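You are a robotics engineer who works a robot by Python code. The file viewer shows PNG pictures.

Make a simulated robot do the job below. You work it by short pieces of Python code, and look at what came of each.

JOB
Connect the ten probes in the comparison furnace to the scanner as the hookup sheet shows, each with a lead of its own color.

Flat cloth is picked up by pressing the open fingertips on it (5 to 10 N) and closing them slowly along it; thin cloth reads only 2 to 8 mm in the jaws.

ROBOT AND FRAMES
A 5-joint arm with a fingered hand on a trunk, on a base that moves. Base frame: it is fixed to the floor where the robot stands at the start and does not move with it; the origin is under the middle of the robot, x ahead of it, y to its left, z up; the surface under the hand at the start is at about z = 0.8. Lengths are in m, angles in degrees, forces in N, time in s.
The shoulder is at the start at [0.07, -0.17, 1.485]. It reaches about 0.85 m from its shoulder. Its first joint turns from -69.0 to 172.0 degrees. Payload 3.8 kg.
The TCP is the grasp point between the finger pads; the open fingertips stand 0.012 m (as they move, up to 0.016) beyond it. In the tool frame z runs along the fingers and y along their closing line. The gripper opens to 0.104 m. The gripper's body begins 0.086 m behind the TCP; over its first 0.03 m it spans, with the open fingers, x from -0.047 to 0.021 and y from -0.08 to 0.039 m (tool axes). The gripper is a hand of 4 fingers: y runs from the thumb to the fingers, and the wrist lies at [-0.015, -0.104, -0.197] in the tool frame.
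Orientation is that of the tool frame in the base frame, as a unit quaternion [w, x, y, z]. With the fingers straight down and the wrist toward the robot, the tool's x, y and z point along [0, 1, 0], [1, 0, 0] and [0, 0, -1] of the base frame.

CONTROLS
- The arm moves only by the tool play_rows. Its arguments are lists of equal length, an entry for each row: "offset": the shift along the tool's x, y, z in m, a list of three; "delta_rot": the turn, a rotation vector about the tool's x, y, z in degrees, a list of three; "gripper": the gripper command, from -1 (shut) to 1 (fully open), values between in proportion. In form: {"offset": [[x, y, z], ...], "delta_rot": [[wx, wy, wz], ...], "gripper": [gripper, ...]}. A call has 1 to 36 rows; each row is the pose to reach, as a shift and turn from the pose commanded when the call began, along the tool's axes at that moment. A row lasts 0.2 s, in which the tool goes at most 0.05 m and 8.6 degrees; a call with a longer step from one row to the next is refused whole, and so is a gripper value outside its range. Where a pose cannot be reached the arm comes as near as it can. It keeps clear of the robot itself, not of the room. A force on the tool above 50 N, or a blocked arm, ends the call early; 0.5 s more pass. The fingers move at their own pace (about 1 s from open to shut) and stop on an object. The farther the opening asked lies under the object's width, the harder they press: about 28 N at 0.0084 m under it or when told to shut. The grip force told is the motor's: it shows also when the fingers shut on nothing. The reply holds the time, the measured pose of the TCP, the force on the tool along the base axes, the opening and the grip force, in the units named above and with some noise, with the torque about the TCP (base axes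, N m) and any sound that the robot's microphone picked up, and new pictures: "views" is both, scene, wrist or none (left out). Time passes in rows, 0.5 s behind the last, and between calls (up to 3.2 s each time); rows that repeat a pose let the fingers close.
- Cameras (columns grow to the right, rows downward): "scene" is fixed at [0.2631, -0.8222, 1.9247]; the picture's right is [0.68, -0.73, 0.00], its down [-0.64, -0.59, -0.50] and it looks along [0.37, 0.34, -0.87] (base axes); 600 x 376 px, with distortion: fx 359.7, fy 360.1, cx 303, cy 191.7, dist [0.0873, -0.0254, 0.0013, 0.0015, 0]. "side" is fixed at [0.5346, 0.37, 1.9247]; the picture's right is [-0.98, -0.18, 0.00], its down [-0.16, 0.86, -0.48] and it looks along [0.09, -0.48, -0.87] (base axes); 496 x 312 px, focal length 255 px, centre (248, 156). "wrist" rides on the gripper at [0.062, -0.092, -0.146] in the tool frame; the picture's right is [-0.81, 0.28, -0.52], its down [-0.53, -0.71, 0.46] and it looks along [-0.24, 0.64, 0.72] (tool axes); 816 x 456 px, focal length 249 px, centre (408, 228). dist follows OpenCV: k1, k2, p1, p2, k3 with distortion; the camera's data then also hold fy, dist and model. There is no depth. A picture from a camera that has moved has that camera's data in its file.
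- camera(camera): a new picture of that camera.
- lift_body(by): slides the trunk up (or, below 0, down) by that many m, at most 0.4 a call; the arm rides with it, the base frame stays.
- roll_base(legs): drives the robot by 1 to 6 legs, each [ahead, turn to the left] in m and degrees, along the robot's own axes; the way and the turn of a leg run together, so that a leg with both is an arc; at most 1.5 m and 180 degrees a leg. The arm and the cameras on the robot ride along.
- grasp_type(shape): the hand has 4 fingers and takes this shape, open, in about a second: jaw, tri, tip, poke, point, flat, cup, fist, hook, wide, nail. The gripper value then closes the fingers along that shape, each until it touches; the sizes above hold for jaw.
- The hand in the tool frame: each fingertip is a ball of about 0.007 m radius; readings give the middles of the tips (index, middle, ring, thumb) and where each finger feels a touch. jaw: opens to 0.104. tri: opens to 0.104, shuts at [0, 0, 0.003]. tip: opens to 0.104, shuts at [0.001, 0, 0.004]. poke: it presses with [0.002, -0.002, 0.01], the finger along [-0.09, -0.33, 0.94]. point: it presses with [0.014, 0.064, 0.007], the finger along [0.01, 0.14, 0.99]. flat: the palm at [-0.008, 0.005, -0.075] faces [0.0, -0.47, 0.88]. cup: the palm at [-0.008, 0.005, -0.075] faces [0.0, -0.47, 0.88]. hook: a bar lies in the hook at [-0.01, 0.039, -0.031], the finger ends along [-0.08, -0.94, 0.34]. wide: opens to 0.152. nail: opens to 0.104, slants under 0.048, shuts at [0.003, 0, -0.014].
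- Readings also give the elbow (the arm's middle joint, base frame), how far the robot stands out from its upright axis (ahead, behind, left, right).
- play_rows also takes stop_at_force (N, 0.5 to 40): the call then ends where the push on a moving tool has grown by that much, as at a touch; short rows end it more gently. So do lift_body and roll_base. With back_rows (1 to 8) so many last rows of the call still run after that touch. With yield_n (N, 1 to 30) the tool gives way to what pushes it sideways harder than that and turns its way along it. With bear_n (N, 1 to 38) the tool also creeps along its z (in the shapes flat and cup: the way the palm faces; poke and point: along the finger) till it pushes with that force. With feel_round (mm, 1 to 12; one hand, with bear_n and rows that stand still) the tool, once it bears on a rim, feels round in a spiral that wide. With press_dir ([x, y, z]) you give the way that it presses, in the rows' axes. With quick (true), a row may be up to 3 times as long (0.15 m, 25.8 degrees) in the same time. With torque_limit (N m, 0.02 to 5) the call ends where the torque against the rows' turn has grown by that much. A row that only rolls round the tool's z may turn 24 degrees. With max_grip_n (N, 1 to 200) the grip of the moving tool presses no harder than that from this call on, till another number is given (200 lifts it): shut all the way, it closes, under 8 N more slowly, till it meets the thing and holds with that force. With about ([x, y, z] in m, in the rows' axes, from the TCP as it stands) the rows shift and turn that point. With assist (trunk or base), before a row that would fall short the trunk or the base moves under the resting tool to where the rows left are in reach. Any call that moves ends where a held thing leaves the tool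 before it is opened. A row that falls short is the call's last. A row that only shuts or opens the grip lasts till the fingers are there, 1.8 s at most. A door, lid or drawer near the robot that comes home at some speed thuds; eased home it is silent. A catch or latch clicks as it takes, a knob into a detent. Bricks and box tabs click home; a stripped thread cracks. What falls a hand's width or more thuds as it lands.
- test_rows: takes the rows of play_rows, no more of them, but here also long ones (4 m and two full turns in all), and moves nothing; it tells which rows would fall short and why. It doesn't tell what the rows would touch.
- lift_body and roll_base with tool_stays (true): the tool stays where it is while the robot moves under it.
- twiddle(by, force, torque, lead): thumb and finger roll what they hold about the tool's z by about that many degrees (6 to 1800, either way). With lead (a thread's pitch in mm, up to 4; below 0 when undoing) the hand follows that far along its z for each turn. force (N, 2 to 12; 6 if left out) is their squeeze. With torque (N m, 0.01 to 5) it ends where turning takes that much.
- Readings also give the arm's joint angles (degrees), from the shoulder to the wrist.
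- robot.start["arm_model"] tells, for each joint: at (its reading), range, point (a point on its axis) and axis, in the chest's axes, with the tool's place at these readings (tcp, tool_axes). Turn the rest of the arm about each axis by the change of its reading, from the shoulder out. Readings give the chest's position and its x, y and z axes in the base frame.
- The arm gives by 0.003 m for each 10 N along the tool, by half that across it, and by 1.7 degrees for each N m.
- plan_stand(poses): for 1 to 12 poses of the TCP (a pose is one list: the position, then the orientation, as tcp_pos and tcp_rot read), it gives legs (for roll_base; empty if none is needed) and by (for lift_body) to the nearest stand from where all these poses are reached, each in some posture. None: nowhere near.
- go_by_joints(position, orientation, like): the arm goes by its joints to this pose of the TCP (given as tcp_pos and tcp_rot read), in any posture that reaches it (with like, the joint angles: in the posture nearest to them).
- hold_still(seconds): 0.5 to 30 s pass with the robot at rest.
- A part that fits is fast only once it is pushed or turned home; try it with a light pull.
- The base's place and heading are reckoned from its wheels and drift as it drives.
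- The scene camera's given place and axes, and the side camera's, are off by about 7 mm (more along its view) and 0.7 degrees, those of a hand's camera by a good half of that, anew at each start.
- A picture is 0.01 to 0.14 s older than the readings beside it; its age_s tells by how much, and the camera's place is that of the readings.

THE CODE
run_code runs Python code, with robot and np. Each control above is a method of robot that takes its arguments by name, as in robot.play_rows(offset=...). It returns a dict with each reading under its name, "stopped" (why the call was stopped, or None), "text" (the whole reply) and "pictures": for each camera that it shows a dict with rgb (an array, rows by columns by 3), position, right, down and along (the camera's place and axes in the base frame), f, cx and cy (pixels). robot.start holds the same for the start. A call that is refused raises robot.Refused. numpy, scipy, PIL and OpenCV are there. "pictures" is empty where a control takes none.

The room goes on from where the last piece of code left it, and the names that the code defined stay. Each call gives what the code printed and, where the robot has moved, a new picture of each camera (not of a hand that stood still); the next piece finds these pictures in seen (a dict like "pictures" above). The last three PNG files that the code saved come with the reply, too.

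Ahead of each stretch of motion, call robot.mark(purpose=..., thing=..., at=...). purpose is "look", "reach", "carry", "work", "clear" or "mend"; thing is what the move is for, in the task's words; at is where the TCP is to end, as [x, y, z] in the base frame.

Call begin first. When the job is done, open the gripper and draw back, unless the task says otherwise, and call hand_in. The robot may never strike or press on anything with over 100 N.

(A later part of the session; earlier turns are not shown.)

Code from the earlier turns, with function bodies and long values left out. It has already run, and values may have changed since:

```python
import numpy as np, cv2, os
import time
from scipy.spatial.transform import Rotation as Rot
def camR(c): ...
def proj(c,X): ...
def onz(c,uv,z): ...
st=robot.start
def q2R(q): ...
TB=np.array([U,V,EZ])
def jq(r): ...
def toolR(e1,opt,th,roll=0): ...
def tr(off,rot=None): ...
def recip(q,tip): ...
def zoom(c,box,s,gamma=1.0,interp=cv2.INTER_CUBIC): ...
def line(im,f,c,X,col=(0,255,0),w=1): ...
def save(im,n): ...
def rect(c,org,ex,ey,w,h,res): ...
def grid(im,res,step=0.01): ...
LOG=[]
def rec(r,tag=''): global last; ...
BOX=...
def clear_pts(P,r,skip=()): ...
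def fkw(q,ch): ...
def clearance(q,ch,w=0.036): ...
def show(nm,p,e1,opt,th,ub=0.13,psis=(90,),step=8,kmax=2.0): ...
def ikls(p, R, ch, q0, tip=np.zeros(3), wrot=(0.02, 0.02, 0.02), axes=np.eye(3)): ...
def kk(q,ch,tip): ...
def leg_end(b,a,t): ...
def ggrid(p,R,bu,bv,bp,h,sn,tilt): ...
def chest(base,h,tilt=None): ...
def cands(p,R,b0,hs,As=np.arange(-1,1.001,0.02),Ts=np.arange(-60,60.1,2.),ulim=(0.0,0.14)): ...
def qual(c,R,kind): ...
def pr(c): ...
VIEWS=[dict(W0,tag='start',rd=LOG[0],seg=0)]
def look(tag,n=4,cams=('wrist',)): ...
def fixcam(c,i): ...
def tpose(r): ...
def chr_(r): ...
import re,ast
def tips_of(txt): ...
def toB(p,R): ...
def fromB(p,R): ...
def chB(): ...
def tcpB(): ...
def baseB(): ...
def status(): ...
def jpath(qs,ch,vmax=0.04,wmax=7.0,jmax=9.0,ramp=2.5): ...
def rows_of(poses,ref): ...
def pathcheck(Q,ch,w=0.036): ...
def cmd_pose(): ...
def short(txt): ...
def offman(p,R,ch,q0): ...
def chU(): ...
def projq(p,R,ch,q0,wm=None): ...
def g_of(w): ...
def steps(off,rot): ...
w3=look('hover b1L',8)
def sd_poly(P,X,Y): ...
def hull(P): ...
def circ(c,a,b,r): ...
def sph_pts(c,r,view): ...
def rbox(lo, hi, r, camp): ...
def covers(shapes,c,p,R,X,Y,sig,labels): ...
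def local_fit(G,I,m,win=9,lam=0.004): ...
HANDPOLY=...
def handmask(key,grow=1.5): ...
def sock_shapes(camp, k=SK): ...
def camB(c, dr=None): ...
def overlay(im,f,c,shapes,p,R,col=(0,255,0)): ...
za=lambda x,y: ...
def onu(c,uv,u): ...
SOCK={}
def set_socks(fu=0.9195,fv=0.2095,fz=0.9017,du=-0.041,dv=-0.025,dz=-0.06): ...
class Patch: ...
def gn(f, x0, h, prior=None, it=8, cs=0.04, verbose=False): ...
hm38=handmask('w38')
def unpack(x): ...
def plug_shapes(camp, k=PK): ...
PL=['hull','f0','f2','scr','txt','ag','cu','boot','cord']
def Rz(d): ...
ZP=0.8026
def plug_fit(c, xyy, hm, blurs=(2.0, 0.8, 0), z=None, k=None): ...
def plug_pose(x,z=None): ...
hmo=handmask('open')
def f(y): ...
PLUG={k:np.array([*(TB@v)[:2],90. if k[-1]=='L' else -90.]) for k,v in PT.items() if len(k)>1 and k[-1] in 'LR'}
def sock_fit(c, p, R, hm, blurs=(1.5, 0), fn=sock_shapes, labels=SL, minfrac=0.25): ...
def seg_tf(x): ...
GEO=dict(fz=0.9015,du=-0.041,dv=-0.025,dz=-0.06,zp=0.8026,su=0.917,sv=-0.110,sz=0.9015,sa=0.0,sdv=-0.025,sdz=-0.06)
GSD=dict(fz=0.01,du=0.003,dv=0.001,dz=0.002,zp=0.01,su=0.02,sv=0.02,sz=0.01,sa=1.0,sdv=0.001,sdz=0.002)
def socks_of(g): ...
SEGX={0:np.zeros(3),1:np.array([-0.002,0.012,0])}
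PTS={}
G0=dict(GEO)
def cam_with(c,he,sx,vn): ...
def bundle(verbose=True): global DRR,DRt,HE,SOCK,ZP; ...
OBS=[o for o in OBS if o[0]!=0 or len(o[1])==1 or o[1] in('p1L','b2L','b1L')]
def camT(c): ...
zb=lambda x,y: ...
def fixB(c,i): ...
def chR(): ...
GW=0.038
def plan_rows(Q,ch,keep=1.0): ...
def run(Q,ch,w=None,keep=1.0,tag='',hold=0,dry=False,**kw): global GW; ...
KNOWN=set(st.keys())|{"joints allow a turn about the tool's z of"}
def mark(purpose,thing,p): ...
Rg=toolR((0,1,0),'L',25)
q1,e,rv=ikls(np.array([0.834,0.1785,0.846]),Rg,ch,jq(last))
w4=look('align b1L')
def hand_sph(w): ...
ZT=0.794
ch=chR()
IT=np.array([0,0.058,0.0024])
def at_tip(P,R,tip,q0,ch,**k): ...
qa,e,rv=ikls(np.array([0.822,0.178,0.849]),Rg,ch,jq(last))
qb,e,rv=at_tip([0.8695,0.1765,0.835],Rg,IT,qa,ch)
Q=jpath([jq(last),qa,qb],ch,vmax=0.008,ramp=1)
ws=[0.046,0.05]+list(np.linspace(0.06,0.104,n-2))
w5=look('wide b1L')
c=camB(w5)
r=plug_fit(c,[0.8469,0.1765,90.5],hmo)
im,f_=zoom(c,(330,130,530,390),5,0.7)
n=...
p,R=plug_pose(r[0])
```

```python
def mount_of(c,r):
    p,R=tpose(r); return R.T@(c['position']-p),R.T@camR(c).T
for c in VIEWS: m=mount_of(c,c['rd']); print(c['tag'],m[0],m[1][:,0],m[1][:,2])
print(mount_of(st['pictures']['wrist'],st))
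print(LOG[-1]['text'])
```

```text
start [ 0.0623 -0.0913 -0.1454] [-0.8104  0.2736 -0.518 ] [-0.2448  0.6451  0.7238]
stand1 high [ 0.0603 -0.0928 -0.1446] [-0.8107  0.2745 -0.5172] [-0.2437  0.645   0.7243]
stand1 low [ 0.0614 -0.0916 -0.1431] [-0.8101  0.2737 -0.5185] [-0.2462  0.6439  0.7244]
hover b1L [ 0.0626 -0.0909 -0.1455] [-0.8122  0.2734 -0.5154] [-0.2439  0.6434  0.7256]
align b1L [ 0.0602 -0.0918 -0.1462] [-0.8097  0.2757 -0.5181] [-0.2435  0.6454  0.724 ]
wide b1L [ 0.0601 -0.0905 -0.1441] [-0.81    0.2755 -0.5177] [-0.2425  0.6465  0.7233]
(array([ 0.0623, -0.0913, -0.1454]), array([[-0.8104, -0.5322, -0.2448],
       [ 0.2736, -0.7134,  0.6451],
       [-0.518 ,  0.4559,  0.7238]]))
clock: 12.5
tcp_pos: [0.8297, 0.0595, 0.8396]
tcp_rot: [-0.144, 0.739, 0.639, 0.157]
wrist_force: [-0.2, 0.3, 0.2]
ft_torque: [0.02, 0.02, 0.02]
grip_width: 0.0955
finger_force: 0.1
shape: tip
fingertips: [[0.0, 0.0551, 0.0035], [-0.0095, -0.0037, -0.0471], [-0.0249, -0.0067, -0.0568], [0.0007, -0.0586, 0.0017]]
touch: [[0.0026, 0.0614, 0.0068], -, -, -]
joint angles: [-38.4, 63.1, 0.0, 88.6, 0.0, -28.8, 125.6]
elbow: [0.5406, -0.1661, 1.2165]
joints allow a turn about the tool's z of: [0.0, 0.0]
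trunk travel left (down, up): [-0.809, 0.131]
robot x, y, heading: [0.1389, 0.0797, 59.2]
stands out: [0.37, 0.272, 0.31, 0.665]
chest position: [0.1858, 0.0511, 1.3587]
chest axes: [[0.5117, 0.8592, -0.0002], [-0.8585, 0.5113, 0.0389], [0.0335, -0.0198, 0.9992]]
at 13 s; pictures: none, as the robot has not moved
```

```python
MP=np.array([0.0618,-0.0917,-0.1456]); MR=Rot.from_matrix([mount_of(c,c['rd'])[1] for c in VIEWS]).mean().as_matrix()
def tcp_of(c):
    R=camR(c).T@MR.T; return c['position']-R@MP,R
def sync():
    global TCP
    TCP=tcp_of(robot.camera(camera='wrist')['pictures']['wrist'])
def tcpB(): return toB(*TCP)
def camT(c):
    p,R=tcp_of(c); return camB(c,(R.T,-R.T@p))
def rec(r,tag=''):
    global last
    d={k:v for k,v in r.items() if k!='pictures'}; d['tag']=tag; LOG.append(d); last=d; sync(); d['TCP']=TCP; return r
def chR():
    ch=chB(); p,R=tcpB(); q=projq(p,R,ch,jq(last),0.3); E,W,pp,RR=fkw(q,ch); dR=R@RR.T; last['qfit']=q
    return p+dR@(ch[0]-pp),dR@ch[1]
def qnow(): chR(); return last['qfit']
sync()
def add_socks(vi,names,hm,off=np.zeros(3),sd=0.13,blurs=(1.2,0)):
    c=camB(VIEWS[vi]); out={}
    for n in names:
        r=sock_fit(c,SOCK[n]+off,np.eye(3),hm,blurs=blurs) if n.isalpha() else sock_fit(c,SOCK[n]+off,Rz(GEO['sa']),hm,blurs=blurs,fn=chan_shapes,labels=CL)
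        if r: OBS.append((vi,n,r[0],sd if r[3]>0.6 else 2*sd)); out[n]=(tuple((r[0]-proj(c,SOCK[n])).round(1).tolist()),round(float(r[2]),3),round(r[3],2))
    print(out)
def add_plug(vi,n,x,hm,**k):
    c=camB(VIEWS[vi]); r=plug_fit(c,x,hm,**k); print(n,r and (r[0].round(4),r[1].round(4),round(float(r[2]),3),round(r[3],2)))
    if r: OBS.append((vi,n,proj(c,[r[0][0],r[0][1],ZP]),0.15 if r[3]>0.7 else 0.25)); PLUG[n.split('#')[0]]=r[0]
    return r
vi=len(VIEWS)-1
add_socks(vi,'ABCDEF',hmo); add_plug(vi,'b1L',[0.8477,0.1777,90.3],hmo,blurs=(0,)); add_plug(vi,'p1L',[*PTS['p1L'],86.5],hmo,blurs=(1.2,0))
G0['zp']=0.8026; GSD['zp']=0.0008; G0['fz']=0.904
bundle(); DRR,DRt=seg_tf(SEGX[1]); status(); print(PTS)
for r_,w_ in((LOG[-2],w4),(LOG[-1],w5)):
    p,R=toB(*tcp_of(w_)); t_=[x for x in ast.literal_eval(r_['touch'].replace('-,','None,').replace('-]','None]')) if x] if isinstance(r_['touch'],str) else r_['touch']; print(t_, p+R@np.array(t_[0]))
```

```text
{'A': ((1.0, 0.0), 0.036, np.float64(0.92)), 'B': ((0.5, 0.1), 0.036, np.float64(0.91)), 'C': ((0.5, -0.1), 0.037, np.float64(0.92)), 'D': ((0.2, -0.5), 0.036, np.float64(0.93)), 'E': ((0.5, -0.5), 0.042, np.float64(0.86)), 'F': ((0.7, -0.3), 0.035, np.float64(0.77))}
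b1L (array([ 0.8477,  0.1778, 90.2977]), array([0.0001, 0.0001, 0.3101]), 0.039, np.float64(0.59))
p1L (array([ 0.7884,  0.3444, 87.1434]), array([0.    , 0.0001, 0.1292]), 0.052, np.float64(0.84))
cost 20.0 HE [ 0.7282  0.7539 -2.5007  0.6624 -8.1294  1.0922] sd [1.04 0.9  1.02 2.63 2.67 2.9 ]
{'fz': (0.902, 0.001), 'du': (-0.04, 0.0004), 'dv': (-0.025, 0.0002), 'dz': (-0.0602, 0.0004), 'zp': (0.8025, 0.0008), 'su': (0.917, 0.02), 'sv': (-0.11, 0.02), 'sz': (0.9015, 0.01), 'sa': (-0.0, 1.0), 'sdv': (-0.025, 0.001), 'sdz': (-0.06, 0.002)}
0 start seg [ 0.0022 -0.0003 -0.154 ] rms 0.1 max 0.21 b1L [-0.  -0.  -0.2 -0.4  0.3 -0. ]
1 stand1 high seg [0.0032 0.0101 0.6152] rms 0.1 max 0.22 b2L [ 0.1 -0.1 -0.2 -0.3 -0.2  0.5]
2 stand1 low seg [0.0032 0.0101 0.6152] rms 0.09 max 0.17 p1L [-0.1  0.1  0.6 -0.  -0.6 -1.2]
3 hover b1L seg [0.0032 0.0101 0.6152] rms 0.11 max 0.32 E [ 0.4 -0.1 -0.3  0.5 -0.8  0.3]
5 wide b1L seg [0.0032 0.0101 0.6152] rms 0.1 max 0.2 b1L [-0.4  0.2  0.2  1.1  0.2  0.3]
tcpB [0.8179 0.1757 0.8377] q [-38.4  63.1  88.6 -28.8 125.6] F [-0.2403  0.2688  0.2   ] w 0.0955 ff 0.1 base [ 0.13   0.099 67.315] tilt [ 2.06 -0.85] stop None
{'b1L': array([0.8453, 0.1784]), 'b2L': array([0.6856, 0.3962]), 'p1L': array([0.7865, 0.3443]), 'y1L': array([0.6141, 0.3675]), 'y3L': array([0.5172, 0.3512])}
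[[0.0011, 0.0442, -0.0092], None, None, None] [0.8784 0.1772 0.8566]
[[0.0026, 0.0614, 0.0068], None, None, None] [0.8792 0.181  0.832 ]
at 13 s; pictures: none, as the robot has not moved
```

```python
ZT=0.796; BOX.update(table=(0.455,2,-0.94,1.5,0,ZT),fl=(0.879,0.98,-0.021,0.212,0.829,0.855))
ch=chR(); q=qnow(); Q=[]
for u,z in((0.871,0.834),(0.869,0.830),(0.868,0.825),(0.8678,0.820),(0.8678,0.815),(0.8678,0.811),(0.8678,0.808),(0.8678,0.806),(0.8678,0.8045),(0.8678,0.803),(0.8678,0.802),(0.8678,0.801)):
    q,e,rv=at_tip([u,0.1765,z],Rg,IT,q,ch); Q.append(q)
print(rv)
mark('reach','blue lead, left plug',fkw(q,ch)[2])
r=run(Q,ch,w=0.104,tag='down',keep=0.0,stop_at_force=2.5)
def tips():
    p,R=tcpB(); return p+np.array(last['fingertips'])[[0,3]]@R.T
print('tips',tips())
```

```text
[-0.2529  0.5424  0.0449]
[down] 12 rows; miss mm [ 2.9 -1.4  3.9] deg [ 0.09 -0.29 -0.15]
tcpB [0.8127 0.174  0.8076] q [-32.2  55.2  82.5 -26.  116.3] F [-0.5089  0.7355  3.9   ] w 0.0964 ff 0.1 base [ 0.13   0.099 67.315] tilt [ 2.03 -0.87] stop stopped in row 11: the force on the tool changed by as much as was asked; the commanded pose now lies on the row's line, as far along as the tool got
['touch: [[-0.0034, 0.0635, 0.0071], -, -, [-0.0022, -0.0607, 0.0076]]', "stopped in row 11: the force on the tool changed by as much as was asked; the commanded pose now lies on the row's line, as far along as the tool got"]
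tips [[0.8708 0.1747 0.8056]
 [0.7527 0.1761 0.8066]]
at 16 s; pictures: scene, wrist, side
```

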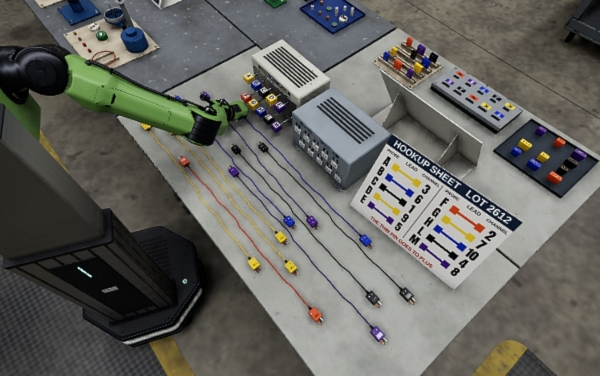

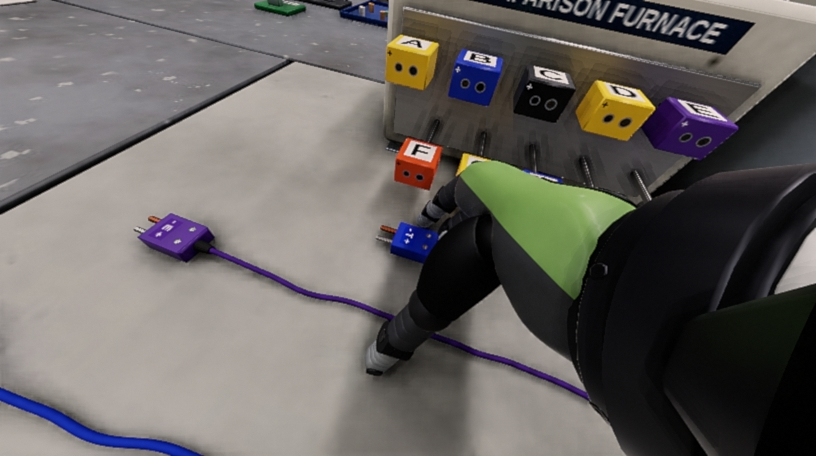

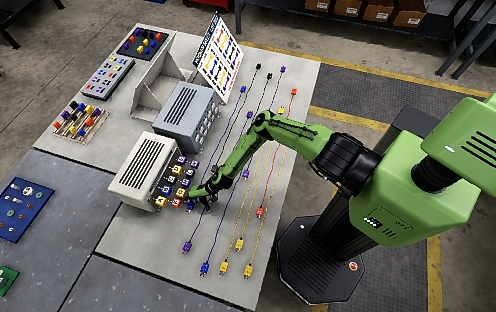

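```python
w6=look('down b1L'); vi=len(VIEWS)-1
p,R=tcpB(); print([p+R@np.array(t) for t in last['touch'] if t],last['fingertips'])
add_socks(vi,'ABCDEF',hmo); add_plug(vi,'b1L',[*PTS['b1L'],90.3],hmo,blurs=(1.2,0)); add_plug(vi,'p1L',[*PTS['p1L'],86.5],hmo,blurs=(1.2,0))
G0['zp']=0.8057; GSD['zp']=0.0005; G0['fz']=0.905
bundle(); DRR,DRt=seg_tf(SEGX[1]); status(); print(PTS)
def cmderr():
    cpz=toB(*cmd_pose()); p,R=tcpB(); d=cpz[0]-p; rv=Rot.from_matrix(cpz[1]@R.T).as_rotvec()
    w,_=recip(qnow(),np.zeros(3)); ch=chB(); ww=np.r_[ch[1]@w[:3],ch[1]@w[3:]]; ww/=np.linalg.norm(ww[:3]); 
    s=d@ww[:3]; print('cmd-act mm',(d*1000).round(1),'deg',np.degrees(rv).round(2),'normal',ww.round(2),'tangent mm',((d-s*ww[:3])*1000).round(1),'along',round(s*1000,1),'rot/along',(rv/s).round(2))
cmderr()
```

```text
[array([0.8762, 0.1738, 0.7995]), array([0.752 , 0.1754, 0.8001])] [[0.0, 0.0581, 0.0019], [-0.0095, -0.0037, -0.0471], [-0.0249, -0.0067, -0.0568], [0.0012, -0.06, 0.002]]
{'A': ((0.5, -0.1), 0.034, np.float64(0.94)), 'B': ((0.5, 0.0), 0.039, np.float64(0.93)), 'C': ((0.9, -0.1), 0.043, np.float64(0.94)), 'D': ((1.0, -0.3), 0.035, np.float64(0.95)), 'E': ((1.2, -0.3), 0.041, np.float64(0.95)), 'F': ((0.4, 0.2), 0.031, np.float64(0.88))}
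b1L (array([ 0.8453,  0.1778, 90.8196]), array([0.0001, 0.0001, 0.3006]), 0.034, np.float64(0.64))
p1L (array([ 0.7861,  0.3438, 87.98  ]), array([0.    , 0.0001, 0.1271]), 0.033, np.float64(0.84))
cost 23.9 HE [ 1.2924 -0.0854 -5.516   0.601  -8.0543  1.4954] sd [1.02 0.82 0.79 2.55 2.49 2.84]
{'fz': (0.905, 0.0008), 'du': (-0.0399, 0.0004), 'dv': (-0.0249, 0.0001), 'dz': (-0.0603, 0.0003), 'zp': (0.8056, 0.0005), 'su': (0.917, 0.02), 'sv': (-0.11, 0.02), 'sz': (0.9015, 0.01), 'sa': (0.0, 1.0), 'sdv': (-0.025, 0.001), 'sdz': (-0.06, 0.002)}
0 start seg [ 0.0033 -0.0007 -0.145 ] rms 0.1 max 0.21 b1L [-0.  -0.  -0.2 -0.5  0.3 -0. ]
1 stand1 high seg [0.0045 0.0109 0.6037] rms 0.1 max 0.23 b2L [ 0.1 -0.1 -0.2 -0.3 -0.2  0.5]
2 stand1 low seg [0.0045 0.0109 0.6037] rms 0.09 max 0.17 p1L [-0.1  0.1  0.7  0.  -0.6 -1.2]
3 hover b1L seg [0.0045 0.0109 0.6037] rms 0.11 max 0.34 E [ 0.3 -0.2 -0.2  0.2 -0.7  0.6]
5 wide b1L seg [0.0045 0.0109 0.6037] rms 0.1 max 0.17 b1L [-0.5 -0.   0.3  0.7  0.2  0.6]
6 down b1L seg [0.0045 0.0109 0.6037] rms 0.07 max 0.12 C [ 0.2  0.2 -0.1  0.7 -0.  -0.5]
tcpB [0.8139 0.1748 0.8076] q [-32.2  55.2  82.5 -26.  116.3] F [-0.5088  0.7356  3.9   ] w 0.0964 ff 0.1 base [ 0.131  0.1   67.304] tilt [ 2.03 -0.87] stop stopped in row 11: the force on the tool changed by as much as was asked; the commanded pose now lies on the row's line, as far along as the tool got
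{'b1L': array([0.8453, 0.1784]), 'b2L': array([0.6857, 0.3961]), 'p1L': array([0.7865, 0.3443]), 'y1L': array([0.6142, 0.3676]), 'y3L': array([0.5173, 0.3513])}
cmd-act mm [-23.1 -11.2   3.9] deg [ 0.33 -0.69 -0.04] normal [ 0.78  0.61 -0.13 -0.25  0.52  0.07] tangent mm [-3.3  4.4  0.5] along -25.4 rot/along [-0.23  0.48  0.03]
at 21 s; pictures: scene, wrist, side
```

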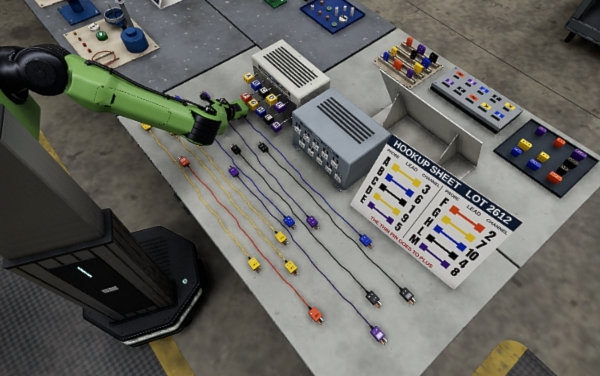

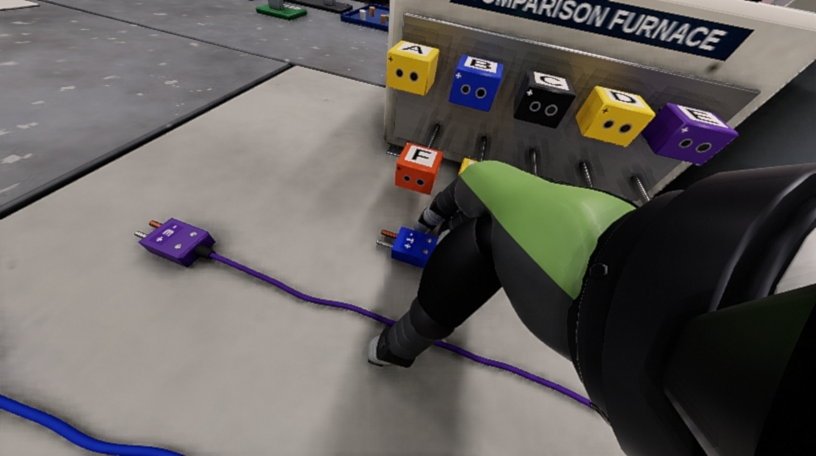

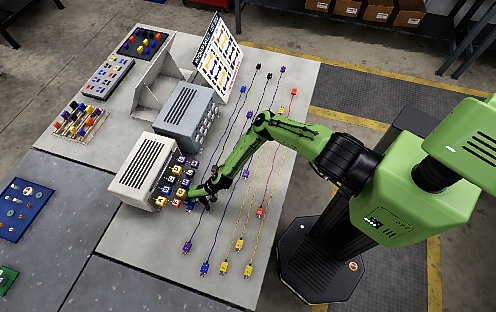

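```python
sync(); print('before',tcpB()[0]); r=rec(robot.hold_still(seconds=0.5),'hold'); print(r['text']); status(); print(tips())
```

```text
before [0.8181 0.1766 0.8097]
clock: 23.4
tcp_pos: [0.8281, 0.0593, 0.8096]
tcp_rot: [-0.141, 0.738, 0.64, 0.164]
wrist_force: [0.7, -1.6, 8.6]
mean force: [0.77, -1.82, 9.6]
ft_torque: [-0.01, -0.28, -0.07]
grip_width: 0.0854
finger_force: 0.0
shape: tip
fingertips: [[-0.0006, 0.0527, 0.004], [-0.0095, -0.0037, -0.0471], [-0.0249, -0.0067, -0.0568], [0.0014, -0.0549, 0.0012]]
touch: [[-0.0051, 0.0573, 0.0089], -, -, [-0.005, -0.0603, 0.009]]
joint angles: [-31.9, 55.4, 0.0, 82.4, 0.0, -26.0, 116.2]
elbow: [0.5215, -0.158, 1.1751]
trunk travel left (down, up): [-0.808, 0.132]
robot x, y, heading: [0.1389, 0.0797, 59.2]
stands out: [0.37, 0.272, 0.31, 0.663]
chest position: [0.1851, 0.0516, 1.3592]
chest axes: [[0.5116, 0.8592, 0.0006], [-0.8586, 0.5112, 0.0383], [0.0325, -0.0201, 0.9993]]
tcpB [0.8171 0.1766 0.8095] q [-31.9  55.4  82.4 -26.  116.2] F [ 0.9186 -1.4853  8.6   ] w 0.0854 ff 0.0 base [ 0.131  0.1   67.304] tilt [ 2.01 -0.88] stop None
[[0.8699 0.1776 0.8057]
 [0.7623 0.1784 0.809 ]]
at 24 s; pictures: scene, wrist, side
```

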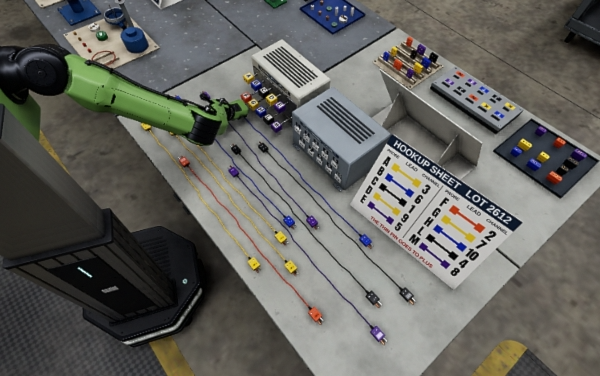

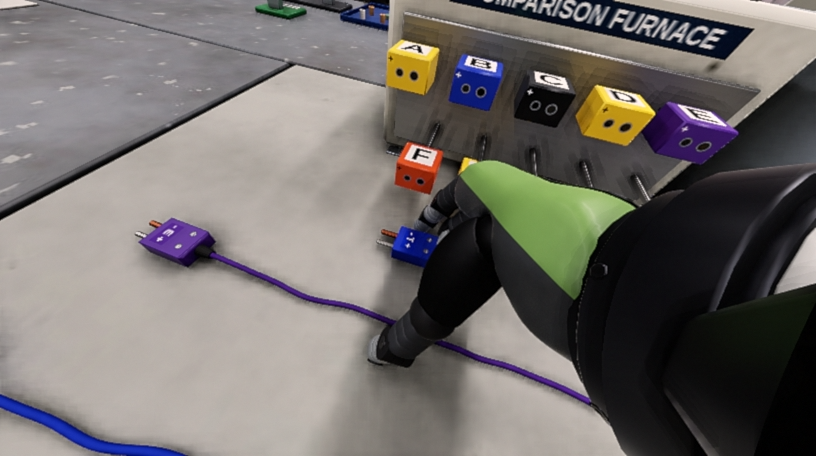

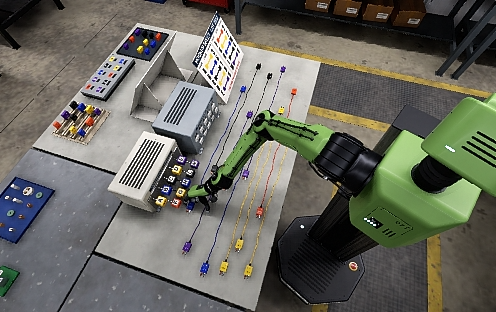

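```python
cu=chU(); q=qnow(); cpz=toB(*cmd_pose()); qc=projq(*cpz,cu,q); qp=projq(*tcpB(),cu,q)
print('q',q.round(2),'qc',qc.round(2),'qp',qp.round(2)); 
P=lambda x: fkw(x,cu)[2]
print((P(q)-P(qc))*1000,(P(qc)-P(qp))*1000,(cpz[0]-P(qc))*1000)
# hover data
r3=[l for l in LOG if l['tag']=='hover'][0]; act=toB(*tcp_of(w3)); A0=(TB,np.zeros(3))
cm=(DRR@TB.T@(np.array([0.8072,0.1803,0.8595])+[-0.0121,-0.009,0.0096])+DRt, DRR@TB.T@Rot.from_rotvec([0.2213,-0.5923,-0.3065],degrees=True).as_matrix()@TB@q2R(r3['tcp_rot']))
q3=projq(*act,toB(*chr_(r3)),jq(r3),0.3); qc=projq(*cm,cu,q3); qp=projq(*act,cu,q3)
print('q',q3.round(2),'qc',qc.round(2),'qp',qp.round(2)); print((P(q3)-P(qc))*1000,(P(qc)-P(qp))*1000,(cm[0]-P(qc))*1000)
```

```text
q [-32.14  55.4   82.16 -25.6  116.3 ] qc [-32.63  54.18  76.08 -18.12 116.79] qp [-32.12  54.73  75.07 -17.48 116.97]
[-3.4169 25.0485 17.5143] [-8.7373  0.1839 -3.9506] [-0.776  -0.53    0.2491]
q [-41.94  68.41  93.07 -30.49 132.56] qc [-42.58  68.08  86.26 -22.44 133.73] qp [-43.01  68.57  85.53 -21.1  134.38]
[-18.0721  24.026   10.678 ] [-2.1073  2.1715 -0.5262] [-0.0042 -0.0051  0.0039]
at 26 s; pictures: scene, wrist, side
```

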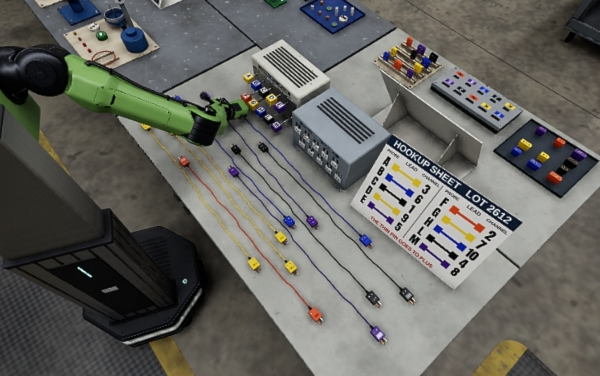

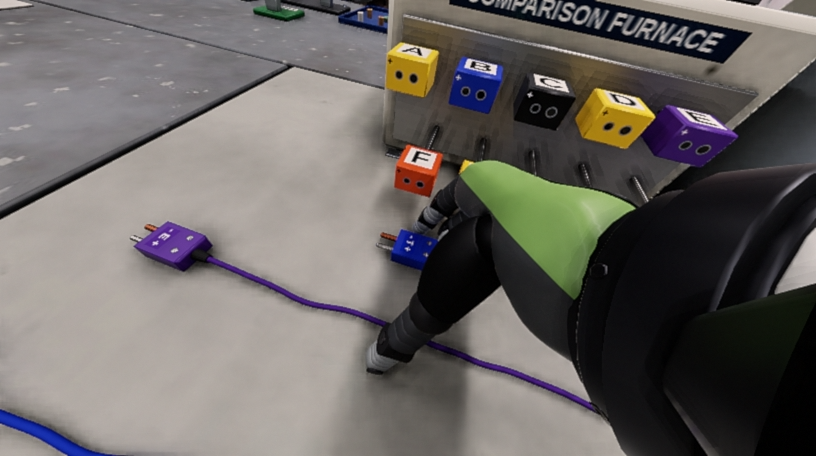

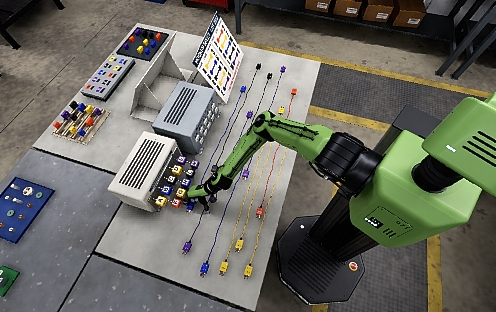

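```python
ZT=0.7995; BOX.update(table=(0.455,2,-0.94,1.5,0,ZT),fl=(0.880,0.98,-0.021,0.212,0.833,0.857),fu=(0.9205,0.98,0.004,0.237,0.893,0.917))
LAM=0.15
def plan_rows(Q,ch,keep=1.0):
    cu=chU(); cp_=toB(*cmd_pose()); poses=[]; q0=qnow(); p0,R0=tcpB()
    qu=projq(p0,R0,cu,q0); dq=qu-q0; qu=qu-LAM*dq; eq=projq(*cp_,cu,qu)-qu     # present miss, as joints
    p1,R1=fkw(qu+eq,cu)[2:]; dp=cp_[0]-p1; dr=Rot.from_matrix(cp_[1]@R1.T).as_rotvec()
    global MISS; MISS=(p1-fkw(qu,cu)[2])*1000
    n=len(Q)
    for i,x in enumerate(Q):
        qu=projq(*fkw(x,ch)[2:],cu,x+dq); dq=qu-x; qu=qu-LAM*dq; a=keep+(1-keep)*max(0,1-(i+1)/min(n,3))
        p,R=fkw(qu+a*eq,cu)[2:]; poses.append((p+a*dp,Rot.from_rotvec(a*dr).as_matrix()@R))
    return rows_of(poses,cp_)+(poses,)
sync(); ch=chR(); q=qnow(); print(tcpB()[0]); Q=[]
for u,z in((0.869,0.8075),(0.868,0.808),(0.865,0.808),(0.861,0.808),(0.857,0.808),(0.853,0.808),(0.850,0.808),(0.848,0.808)):
    q,e,rv=at_tip([u,0.1765,z],Rg,IT,q,ch); Q.append(q)
print(rv)
mark('work','blue lead, left plug',fkw(q,ch)[2])
GW=0.1
r=run(Q,ch,w=0.1,tag='slide',keep=0.0); print(MISS); print('tips',tips())
```

```text
[0.8195 0.1788 0.8095]
[-0.9695  1.778   0.0228]
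[slide] 8 rows; miss mm [3.9 3.4 3.6] deg [-0.14 -0.46 -0.18]
tcpB [0.7941 0.1789 0.8156] q [-35.3  56.7  88.6 -30.9 118.9] F [ 1.386   0.1974 -0.4   ] w 0.0969 ff 0.2 base [ 0.131  0.1   67.304] tilt [ 2.07 -0.86] stop None
[-9.6179 -6.7941 -4.9845]
tips [[0.8501 0.1804 0.8114]
 [0.7375 0.1801 0.8148]]
at 31 s; pictures: scene, wrist, side
```

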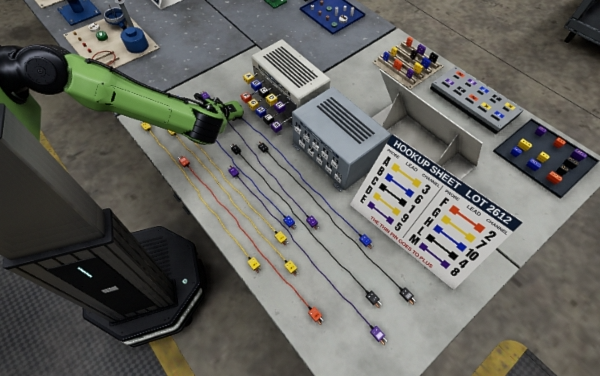

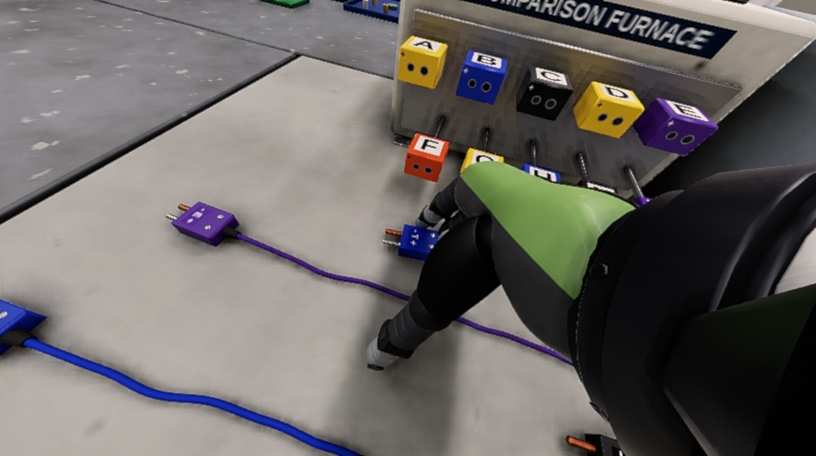

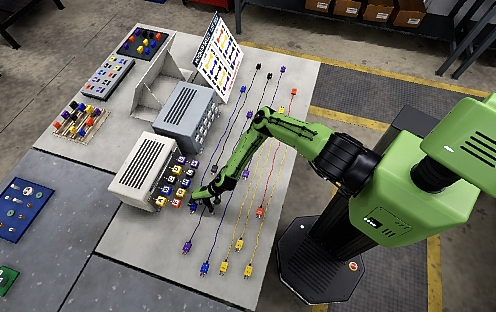

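```python
sync(); w7=look('slid b1L'); status(); cmderr()
c=camB(w7); p=onz(c,(417,240),ZP+0.006); r=plug_fit(c,[p[0],p[1],95],hmo); print(r)
im,f_=zoom(c,(360,170,500,300),8,0.7); p,R=plug_pose(r[0]); overlay(im,f_,c,plug_shapes(R.T@(c['position']-p)),p,R); save(im,'a.png'); PLUG['b1L']=r[0]
print([ (l['tag'],((fkw(jq(l),chr_(l))[2]-l['TCP'][0])*1000).round(1)) for l in LOG if 'TCP' in l])
```

```text
tcpB [0.7941 0.1789 0.8156] q [-35.3  56.7  88.6 -30.9 118.9] F [ 1.386   0.1974 -0.4   ] w 0.0969 ff 0.2 base [ 0.131  0.1   67.304] tilt [ 2.07 -0.86] stop None
cmd-act mm [-19.2 -11.8   4.6] deg [ 0.36 -0.52  0.11] normal [ 0.73  0.68 -0.12 -0.27  0.51  0.04] tangent mm [-2.9  3.4  1.9] along -22.5 rot/along [-0.28  0.4  -0.09]
(array([ 0.8314,  0.1771, 97.896 ]), array([0.0001, 0.0001, 0.2746]), np.float32(0.056623593), np.float64(0.5610071013557134))
[('down', array([1.7, 2. , 0.8])), ('hold', array([1.1, 2.4, 1.3])), ('slide', array([0.9, 1.8, 0.2]))]
at 31 s; pictures: scene, wrist, side, a.png
```

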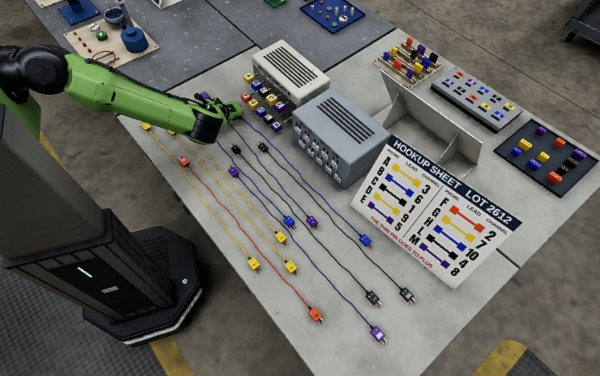

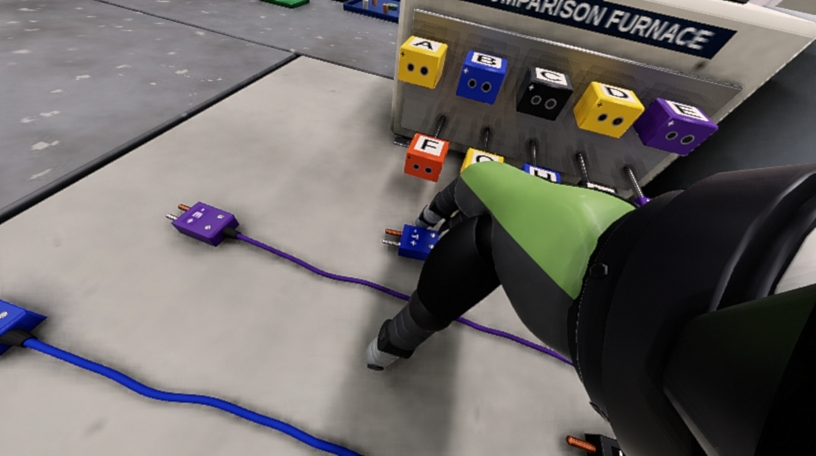

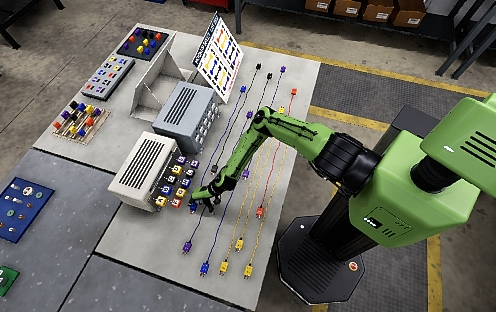

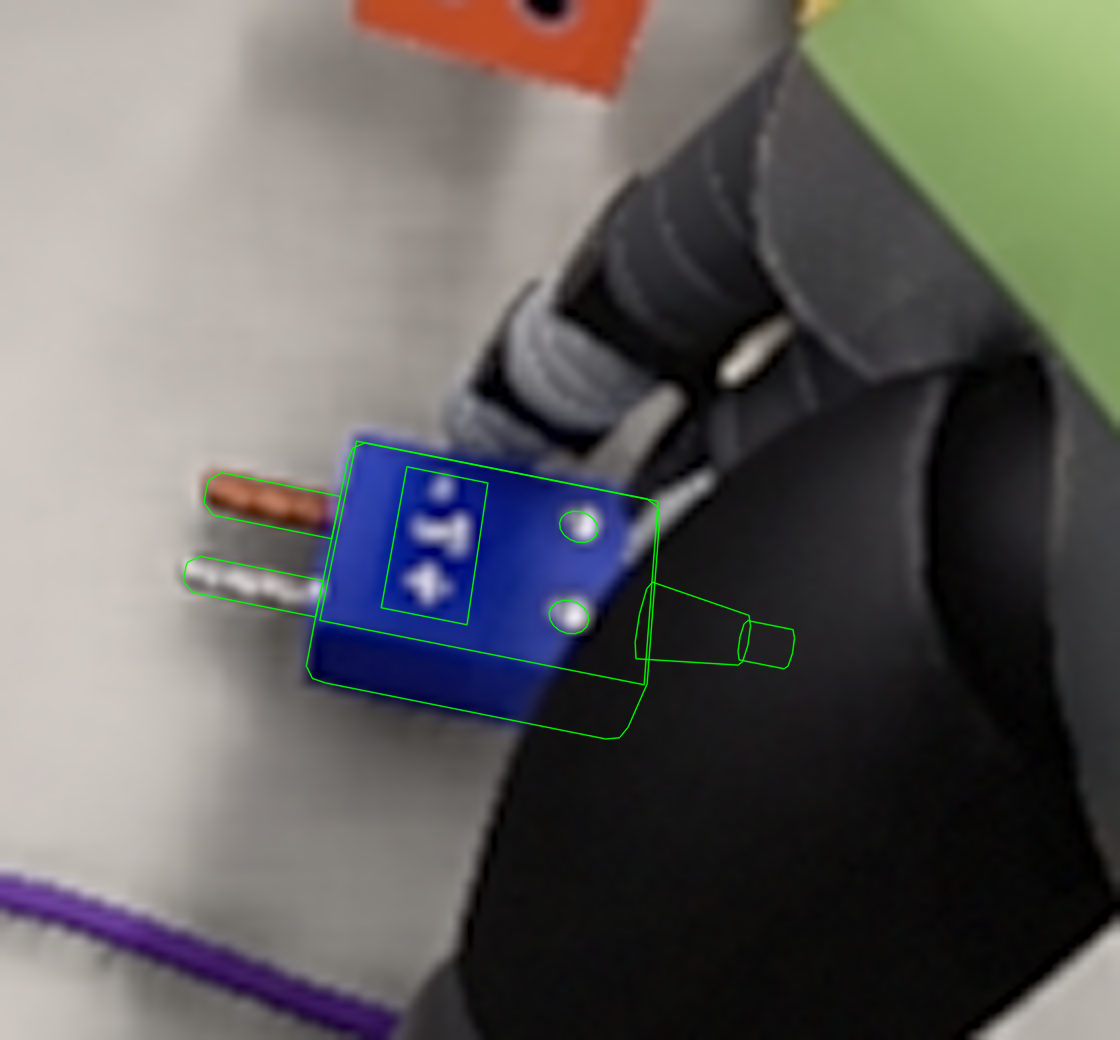

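```python
def dirv(d): return np.array([np.cos(np.radians(d)),np.sin(np.radians(d)),0])
GT=np.array([0,0,0.0035])
x=PLUG['b1L']; e1=dirv(x[2]); ch=chR(); q=qnow()
G=np.array([x[0]-0.004,x[1],0.8073])+e1*0.002
for th in (22,25,28,31): print(th,at_tip(G,toolR(e1,'L',th),GT,q,ch)[2])
Rg=toolR(e1,'L',26); Q=[]; p0,R0=tcpB(); P0_=p0+R0@GT
from scipy.spatial.transform import Slerp
sl=Slerp([0,1],Rot.from_matrix([R0,Rg]))
ws=[0.094,0.084,0.072,0.060,0.048,0.038,0.036,0.036,0.036]
for t,z in zip((0.17,0.36,0.56,0.74,0.9,1,1,1,1),(0.8135,0.8145,0.815,0.815,0.815,0.814,0.8115,0.809,0.8073)):
    P=P0_+(G-P0_)*t; P[2]=z; q,e,rv=at_tip(P,sl(t).as_matrix(),GT,q,ch); Q.append(q)
print(rv,[round(clearance(q,ch,w)[0][0],4) for q,w in zip(Q,ws)],clearance(q,ch,0.036)[0])
mark('reach','blue lead, left plug',fkw(q,ch)[2])
r=run(Q,ch,w=ws,tag='around',keep=1.0); print(MISS); print('tips',tips(),last['fingertips'])
w8=look('around b1L'); c=camB(w8); r=plug_fit(c,x,hm38); print(r)
im,f_=zoom(c,(340,190,480,340),7,0.7); p,R=plug_pose(r[0]); overlay(im,f_,c,plug_shapes(R.T@(c['position']-p)),p,R); save(im,'a.png')
print('tips in plug frame',(tips()-p)@R*1000)
```

```text
22 [ 1.3764 -2.7411 -0.5237]
25 [ 0.959  -1.8735 -0.4481]
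28 [ 0.5238 -1.0285 -0.3051]
31 [ 0.1132 -0.2289 -0.0833]
[ 0.8138 -1.5883 -0.4086] [np.float64(0.0161), np.float64(0.0121), np.float64(0.0082), np.float64(0.005), np.float64(0.0025), np.float64(0.0015), np.float64(0.002), np.float64(0.0021), np.float64(0.0021)] (np.float64(0.002128837915716284), 'fl', np.int64(2))
[around] 9 rows; miss mm [-1.3 -0.4  0.8] deg [0.13 0.19 0.21]
tcpB [0.826  0.1771 0.8112] q [-31.7  56.3  76.8 -13.9 112. ] F [2.9274 0.0128 7.9   ] w 0.0355 ff 0.0 base [ 0.131  0.1   67.304] tilt [ 2.03 -0.87] stop None
['touch: [[-0.0051, 0.0265, 0.011], -, -, [-0.0035, -0.0217, 0.0111]]']
[-2.208  -3.574  -2.8045]
tips [[0.8506 0.182  0.8088]
 [0.8049 0.1775 0.81  ]] [[0.0, 0.025, 0.0035], [-0.0095, -0.0037, -0.0471], [-0.0255, -0.0065, -0.0554], [0.0026, -0.0208, 0.0021]]
(array([ 0.8297,  0.178 , 92.6037]), array([0.0001, 0.0001, 0.3485]), np.float32(0.059584036), np.float64(0.5394211576846307))
tips in plug frame [[-14.4803 -21.0248   3.162 ]
 [-16.8587  24.7926   4.3748]]
at 33 s; pictures: scene, wrist, side, a.png
```

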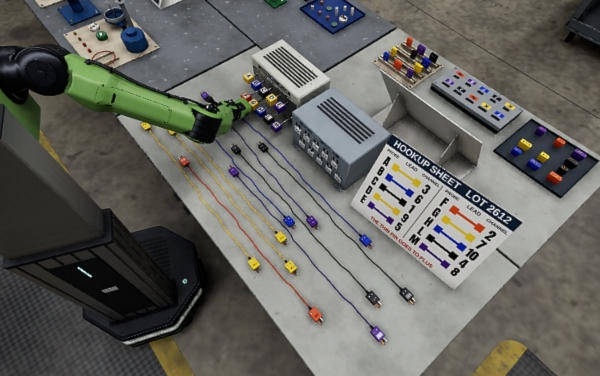

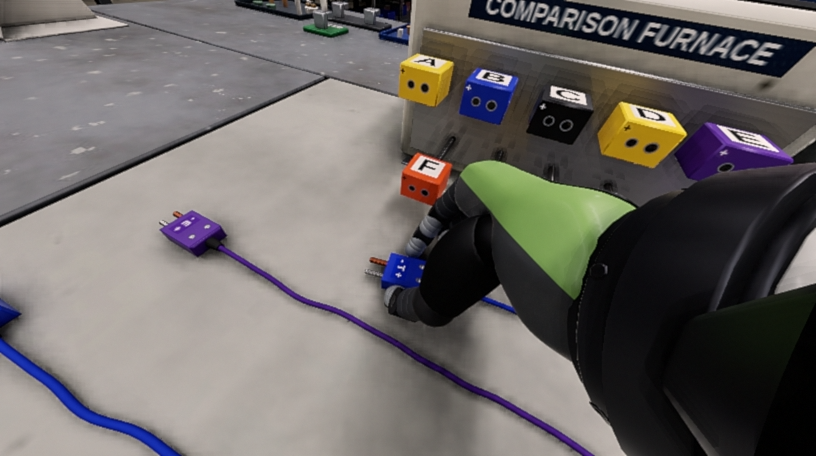

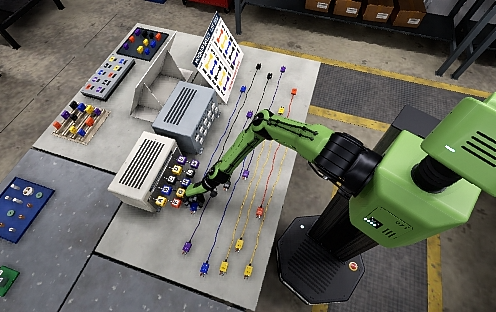

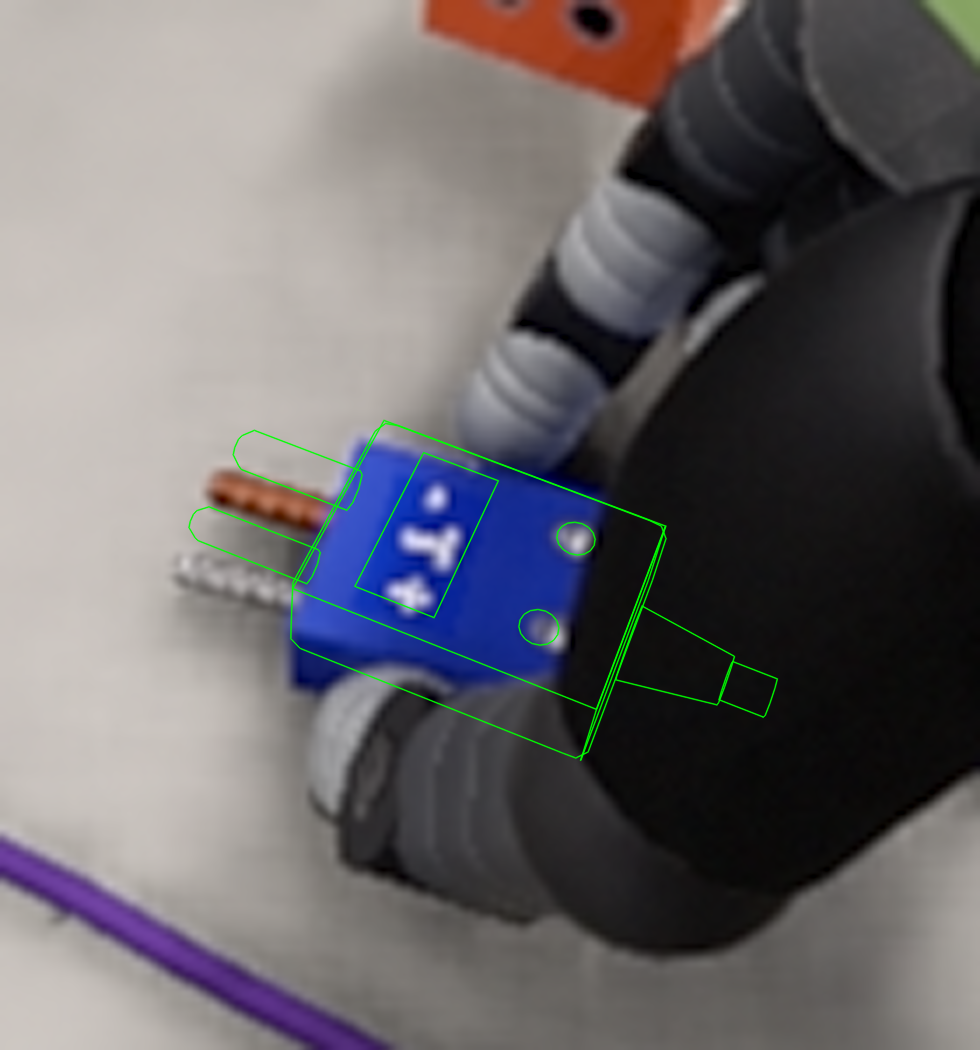

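```python
HANDPOLY['w30']=np.array([(404,250),(411,234),(419,221),(429,208),(443,191),(459,172),(469,162),(493,159),(520,167),(550,180),(600,187),(637,204),(668,186),(730,170),(816,160),(816,456),(614,456),(590,385),(560,345),(520,322),(497,289),(470,306),(450,322),(438,330),(415,326),(395,320),(383,308),(383,292),(393,283),(408,285),(418,285),(421,272),(427,256),(438,238),(428,246),(420,257),(410,258)],float)
hm30=handmask('w30',1.0)
def plug_search(c,x0,hm,dr=0.006,dy=12,z=None):
    # coarse search on a fixed window, then refine
    P=Patch(c,plug_shapes,PL,*plug_pose(x0,z),hm,margin=9,blur=1.2,drop=())
    if not P.ok: return None
    P.win=41; best=[]
    for a in np.arange(-dy,dy+.1,6):
        for du in np.arange(-dr,dr+1e-6,0.002):
            for dv in np.arange(-dr,dr+1e-6,0.002):
                x=np.array(x0)+[du,dv,a]; p,R=plug_pose(x,z); G=covers(plug_shapes(R.T@(c['position']-p)),c,p,R,P.X[::2,::2],P.Y[::2,::2],P.sig,PL)[P.m[::2,::2]>0]; I=P.I[::2,::2][P.m[::2,::2]>0]
                co=np.linalg.solve(G.T@G+0.01*np.eye(G.shape[1]),G.T@I); best.append((((I-G@co)**2).mean(),x))
    x=min(best,key=lambda b:b[0])[1]
    return plug_fit(c,x,hm,blurs=(1.0,0),z=z)
t=time.time(); r=plug_search(c,PLUG['b1L'],hm30); print(r,time.time()-t)
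im,f_=zoom(c,(340,190,480,340),7,0.7); p,R=plug_pose(r[0]); overlay(im,f_,c,plug_shapes(R.T@(c['position']-p)),p,R); save(im,'a.png')
print('tips in plug frame',(tips()-p)@R*1000); sync(); status(); PLUG['b1L']=r[0]
```

```text
(array([  0.8279,   0.1777, 101.0142]), array([0.0001, 0.0001, 0.287 ]), np.float32(0.04554984), np.float64(0.42379547689282204)) 6.521245718002319
tips in plug frame [[-17.6401 -23.0482   3.162 ]
 [-13.2915  22.6243   4.3748]]
tcpB [0.826  0.1771 0.8112] q [-31.7  56.3  76.8 -13.9 112. ] F [2.9274 0.0128 7.9   ] w 0.0355 ff 0.0 base [ 0.131  0.1   67.304] tilt [ 2.03 -0.87] stop None
at 33 s; pictures: a.png
```

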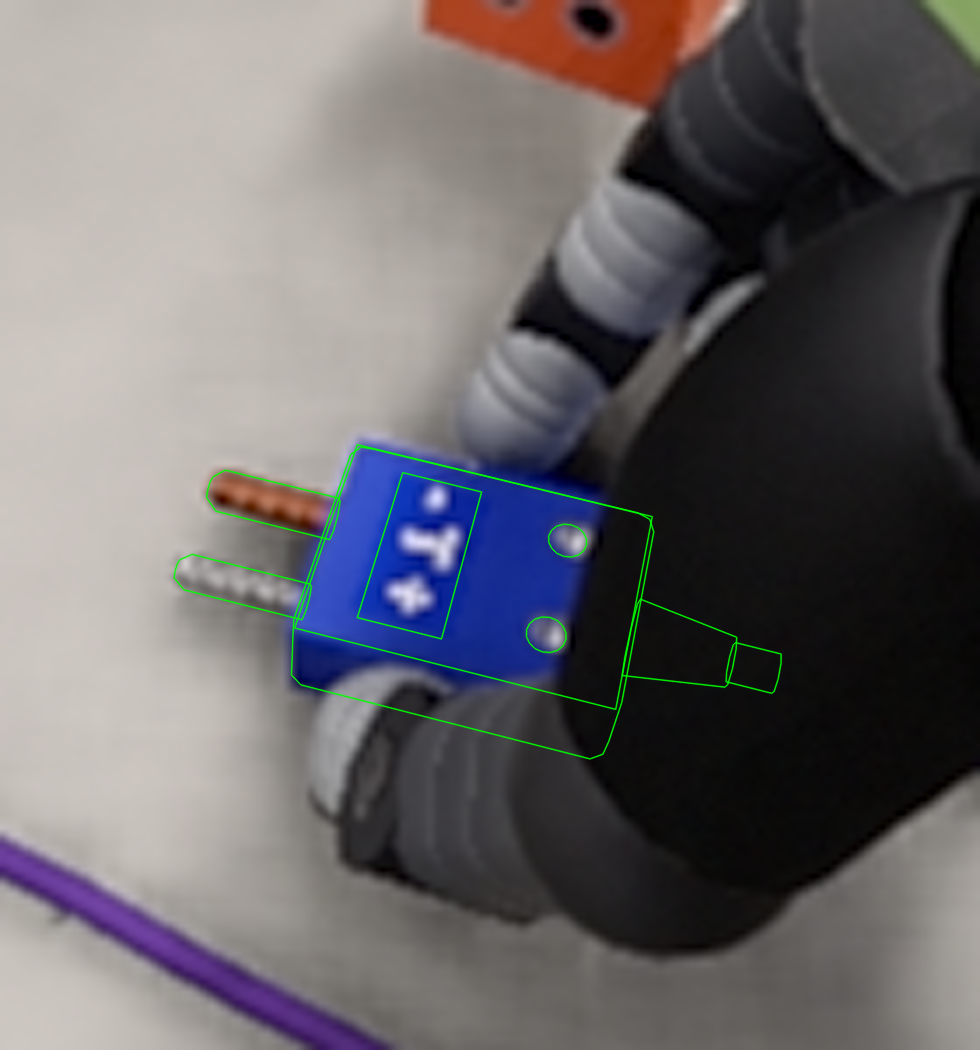

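```python
# controller miss as last seen in free air (Cartesian, bench axes), and the arm model's place as last seen in free air
CAL=dict(dp=np.array([-0.0022,-0.0036,-0.0028])+np.array([0.0013,0.0004,-0.0004]),dr=np.zeros(3),ch=ch)
def calib():
    ch=chR(); cu=chU(); cp_=toB(*cmd_pose()); q0=qnow(); qu=projq(*tcpB(),cu,q0); qu=qu+LAM*(q0-qu); p,R=fkw(qu,cu)[2:]
    CAL.update(dp=cp_[0]-p,dr=Rot.from_matrix(cp_[1]@R.T).as_rotvec(),ch=ch,cmd=cp_,at=len(LOG)); return ch
def plan_rows(Q,ch,keep=1.0):
    cu=chU(); cp_=CAL['cmd'] if CAL.get('at')==len(LOG) else toB(*cmd_pose()); poses=[]; dq=np.zeros(5)
    for i,x in enumerate(Q):
        qu=projq(*fkw(x,ch)[2:],cu,x+dq); dq=qu-x; qu=qu-LAM*dq; p,R=fkw(qu,cu)[2:]
        p,R=p+keep*CAL['dp'],Rot.from_rotvec(keep*CAL['dr']).as_matrix()@R
        p2,R2=fkw(projq(p,R,cu,qu),cu)[2:]; d=np.linalg.norm(p-p2); a=min(1,0.0015/max(d,1e-6))   # stay inside the band that the controller accepts
        poses.append((p2+(p-p2)*a,R2 if a<1 else R))
    return rows_of(poses,cp_)+(poses,)
x=PLUG['b1L']; e1=dirv(x[2]); q=qnow()
G=np.array([x[0],x[1],0.8095])+e1*0.002; Rg=toolR(e1,'L',27)
q,e,rv=at_tip(G,Rg,GT,q,ch); print(rv,fkw(q,ch)[2])
off,rot,poses=plan_rows([q],ch); print(np.array(off)*1000,rot,(toB(*cmd_pose())[1]@off[0])*1000)
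```

```text
[ 1.0099 -1.9361 -0.6191] [0.8277 0.1781 0.8126]
[[ 1.8965  1.8557 -2.9499]] [[0.5107434721351248, 0.9016008776079346, -2.749468244208236]] [1.6572 0.5809 3.5579]
at 33 s; pictures: scene, wrist, side
```

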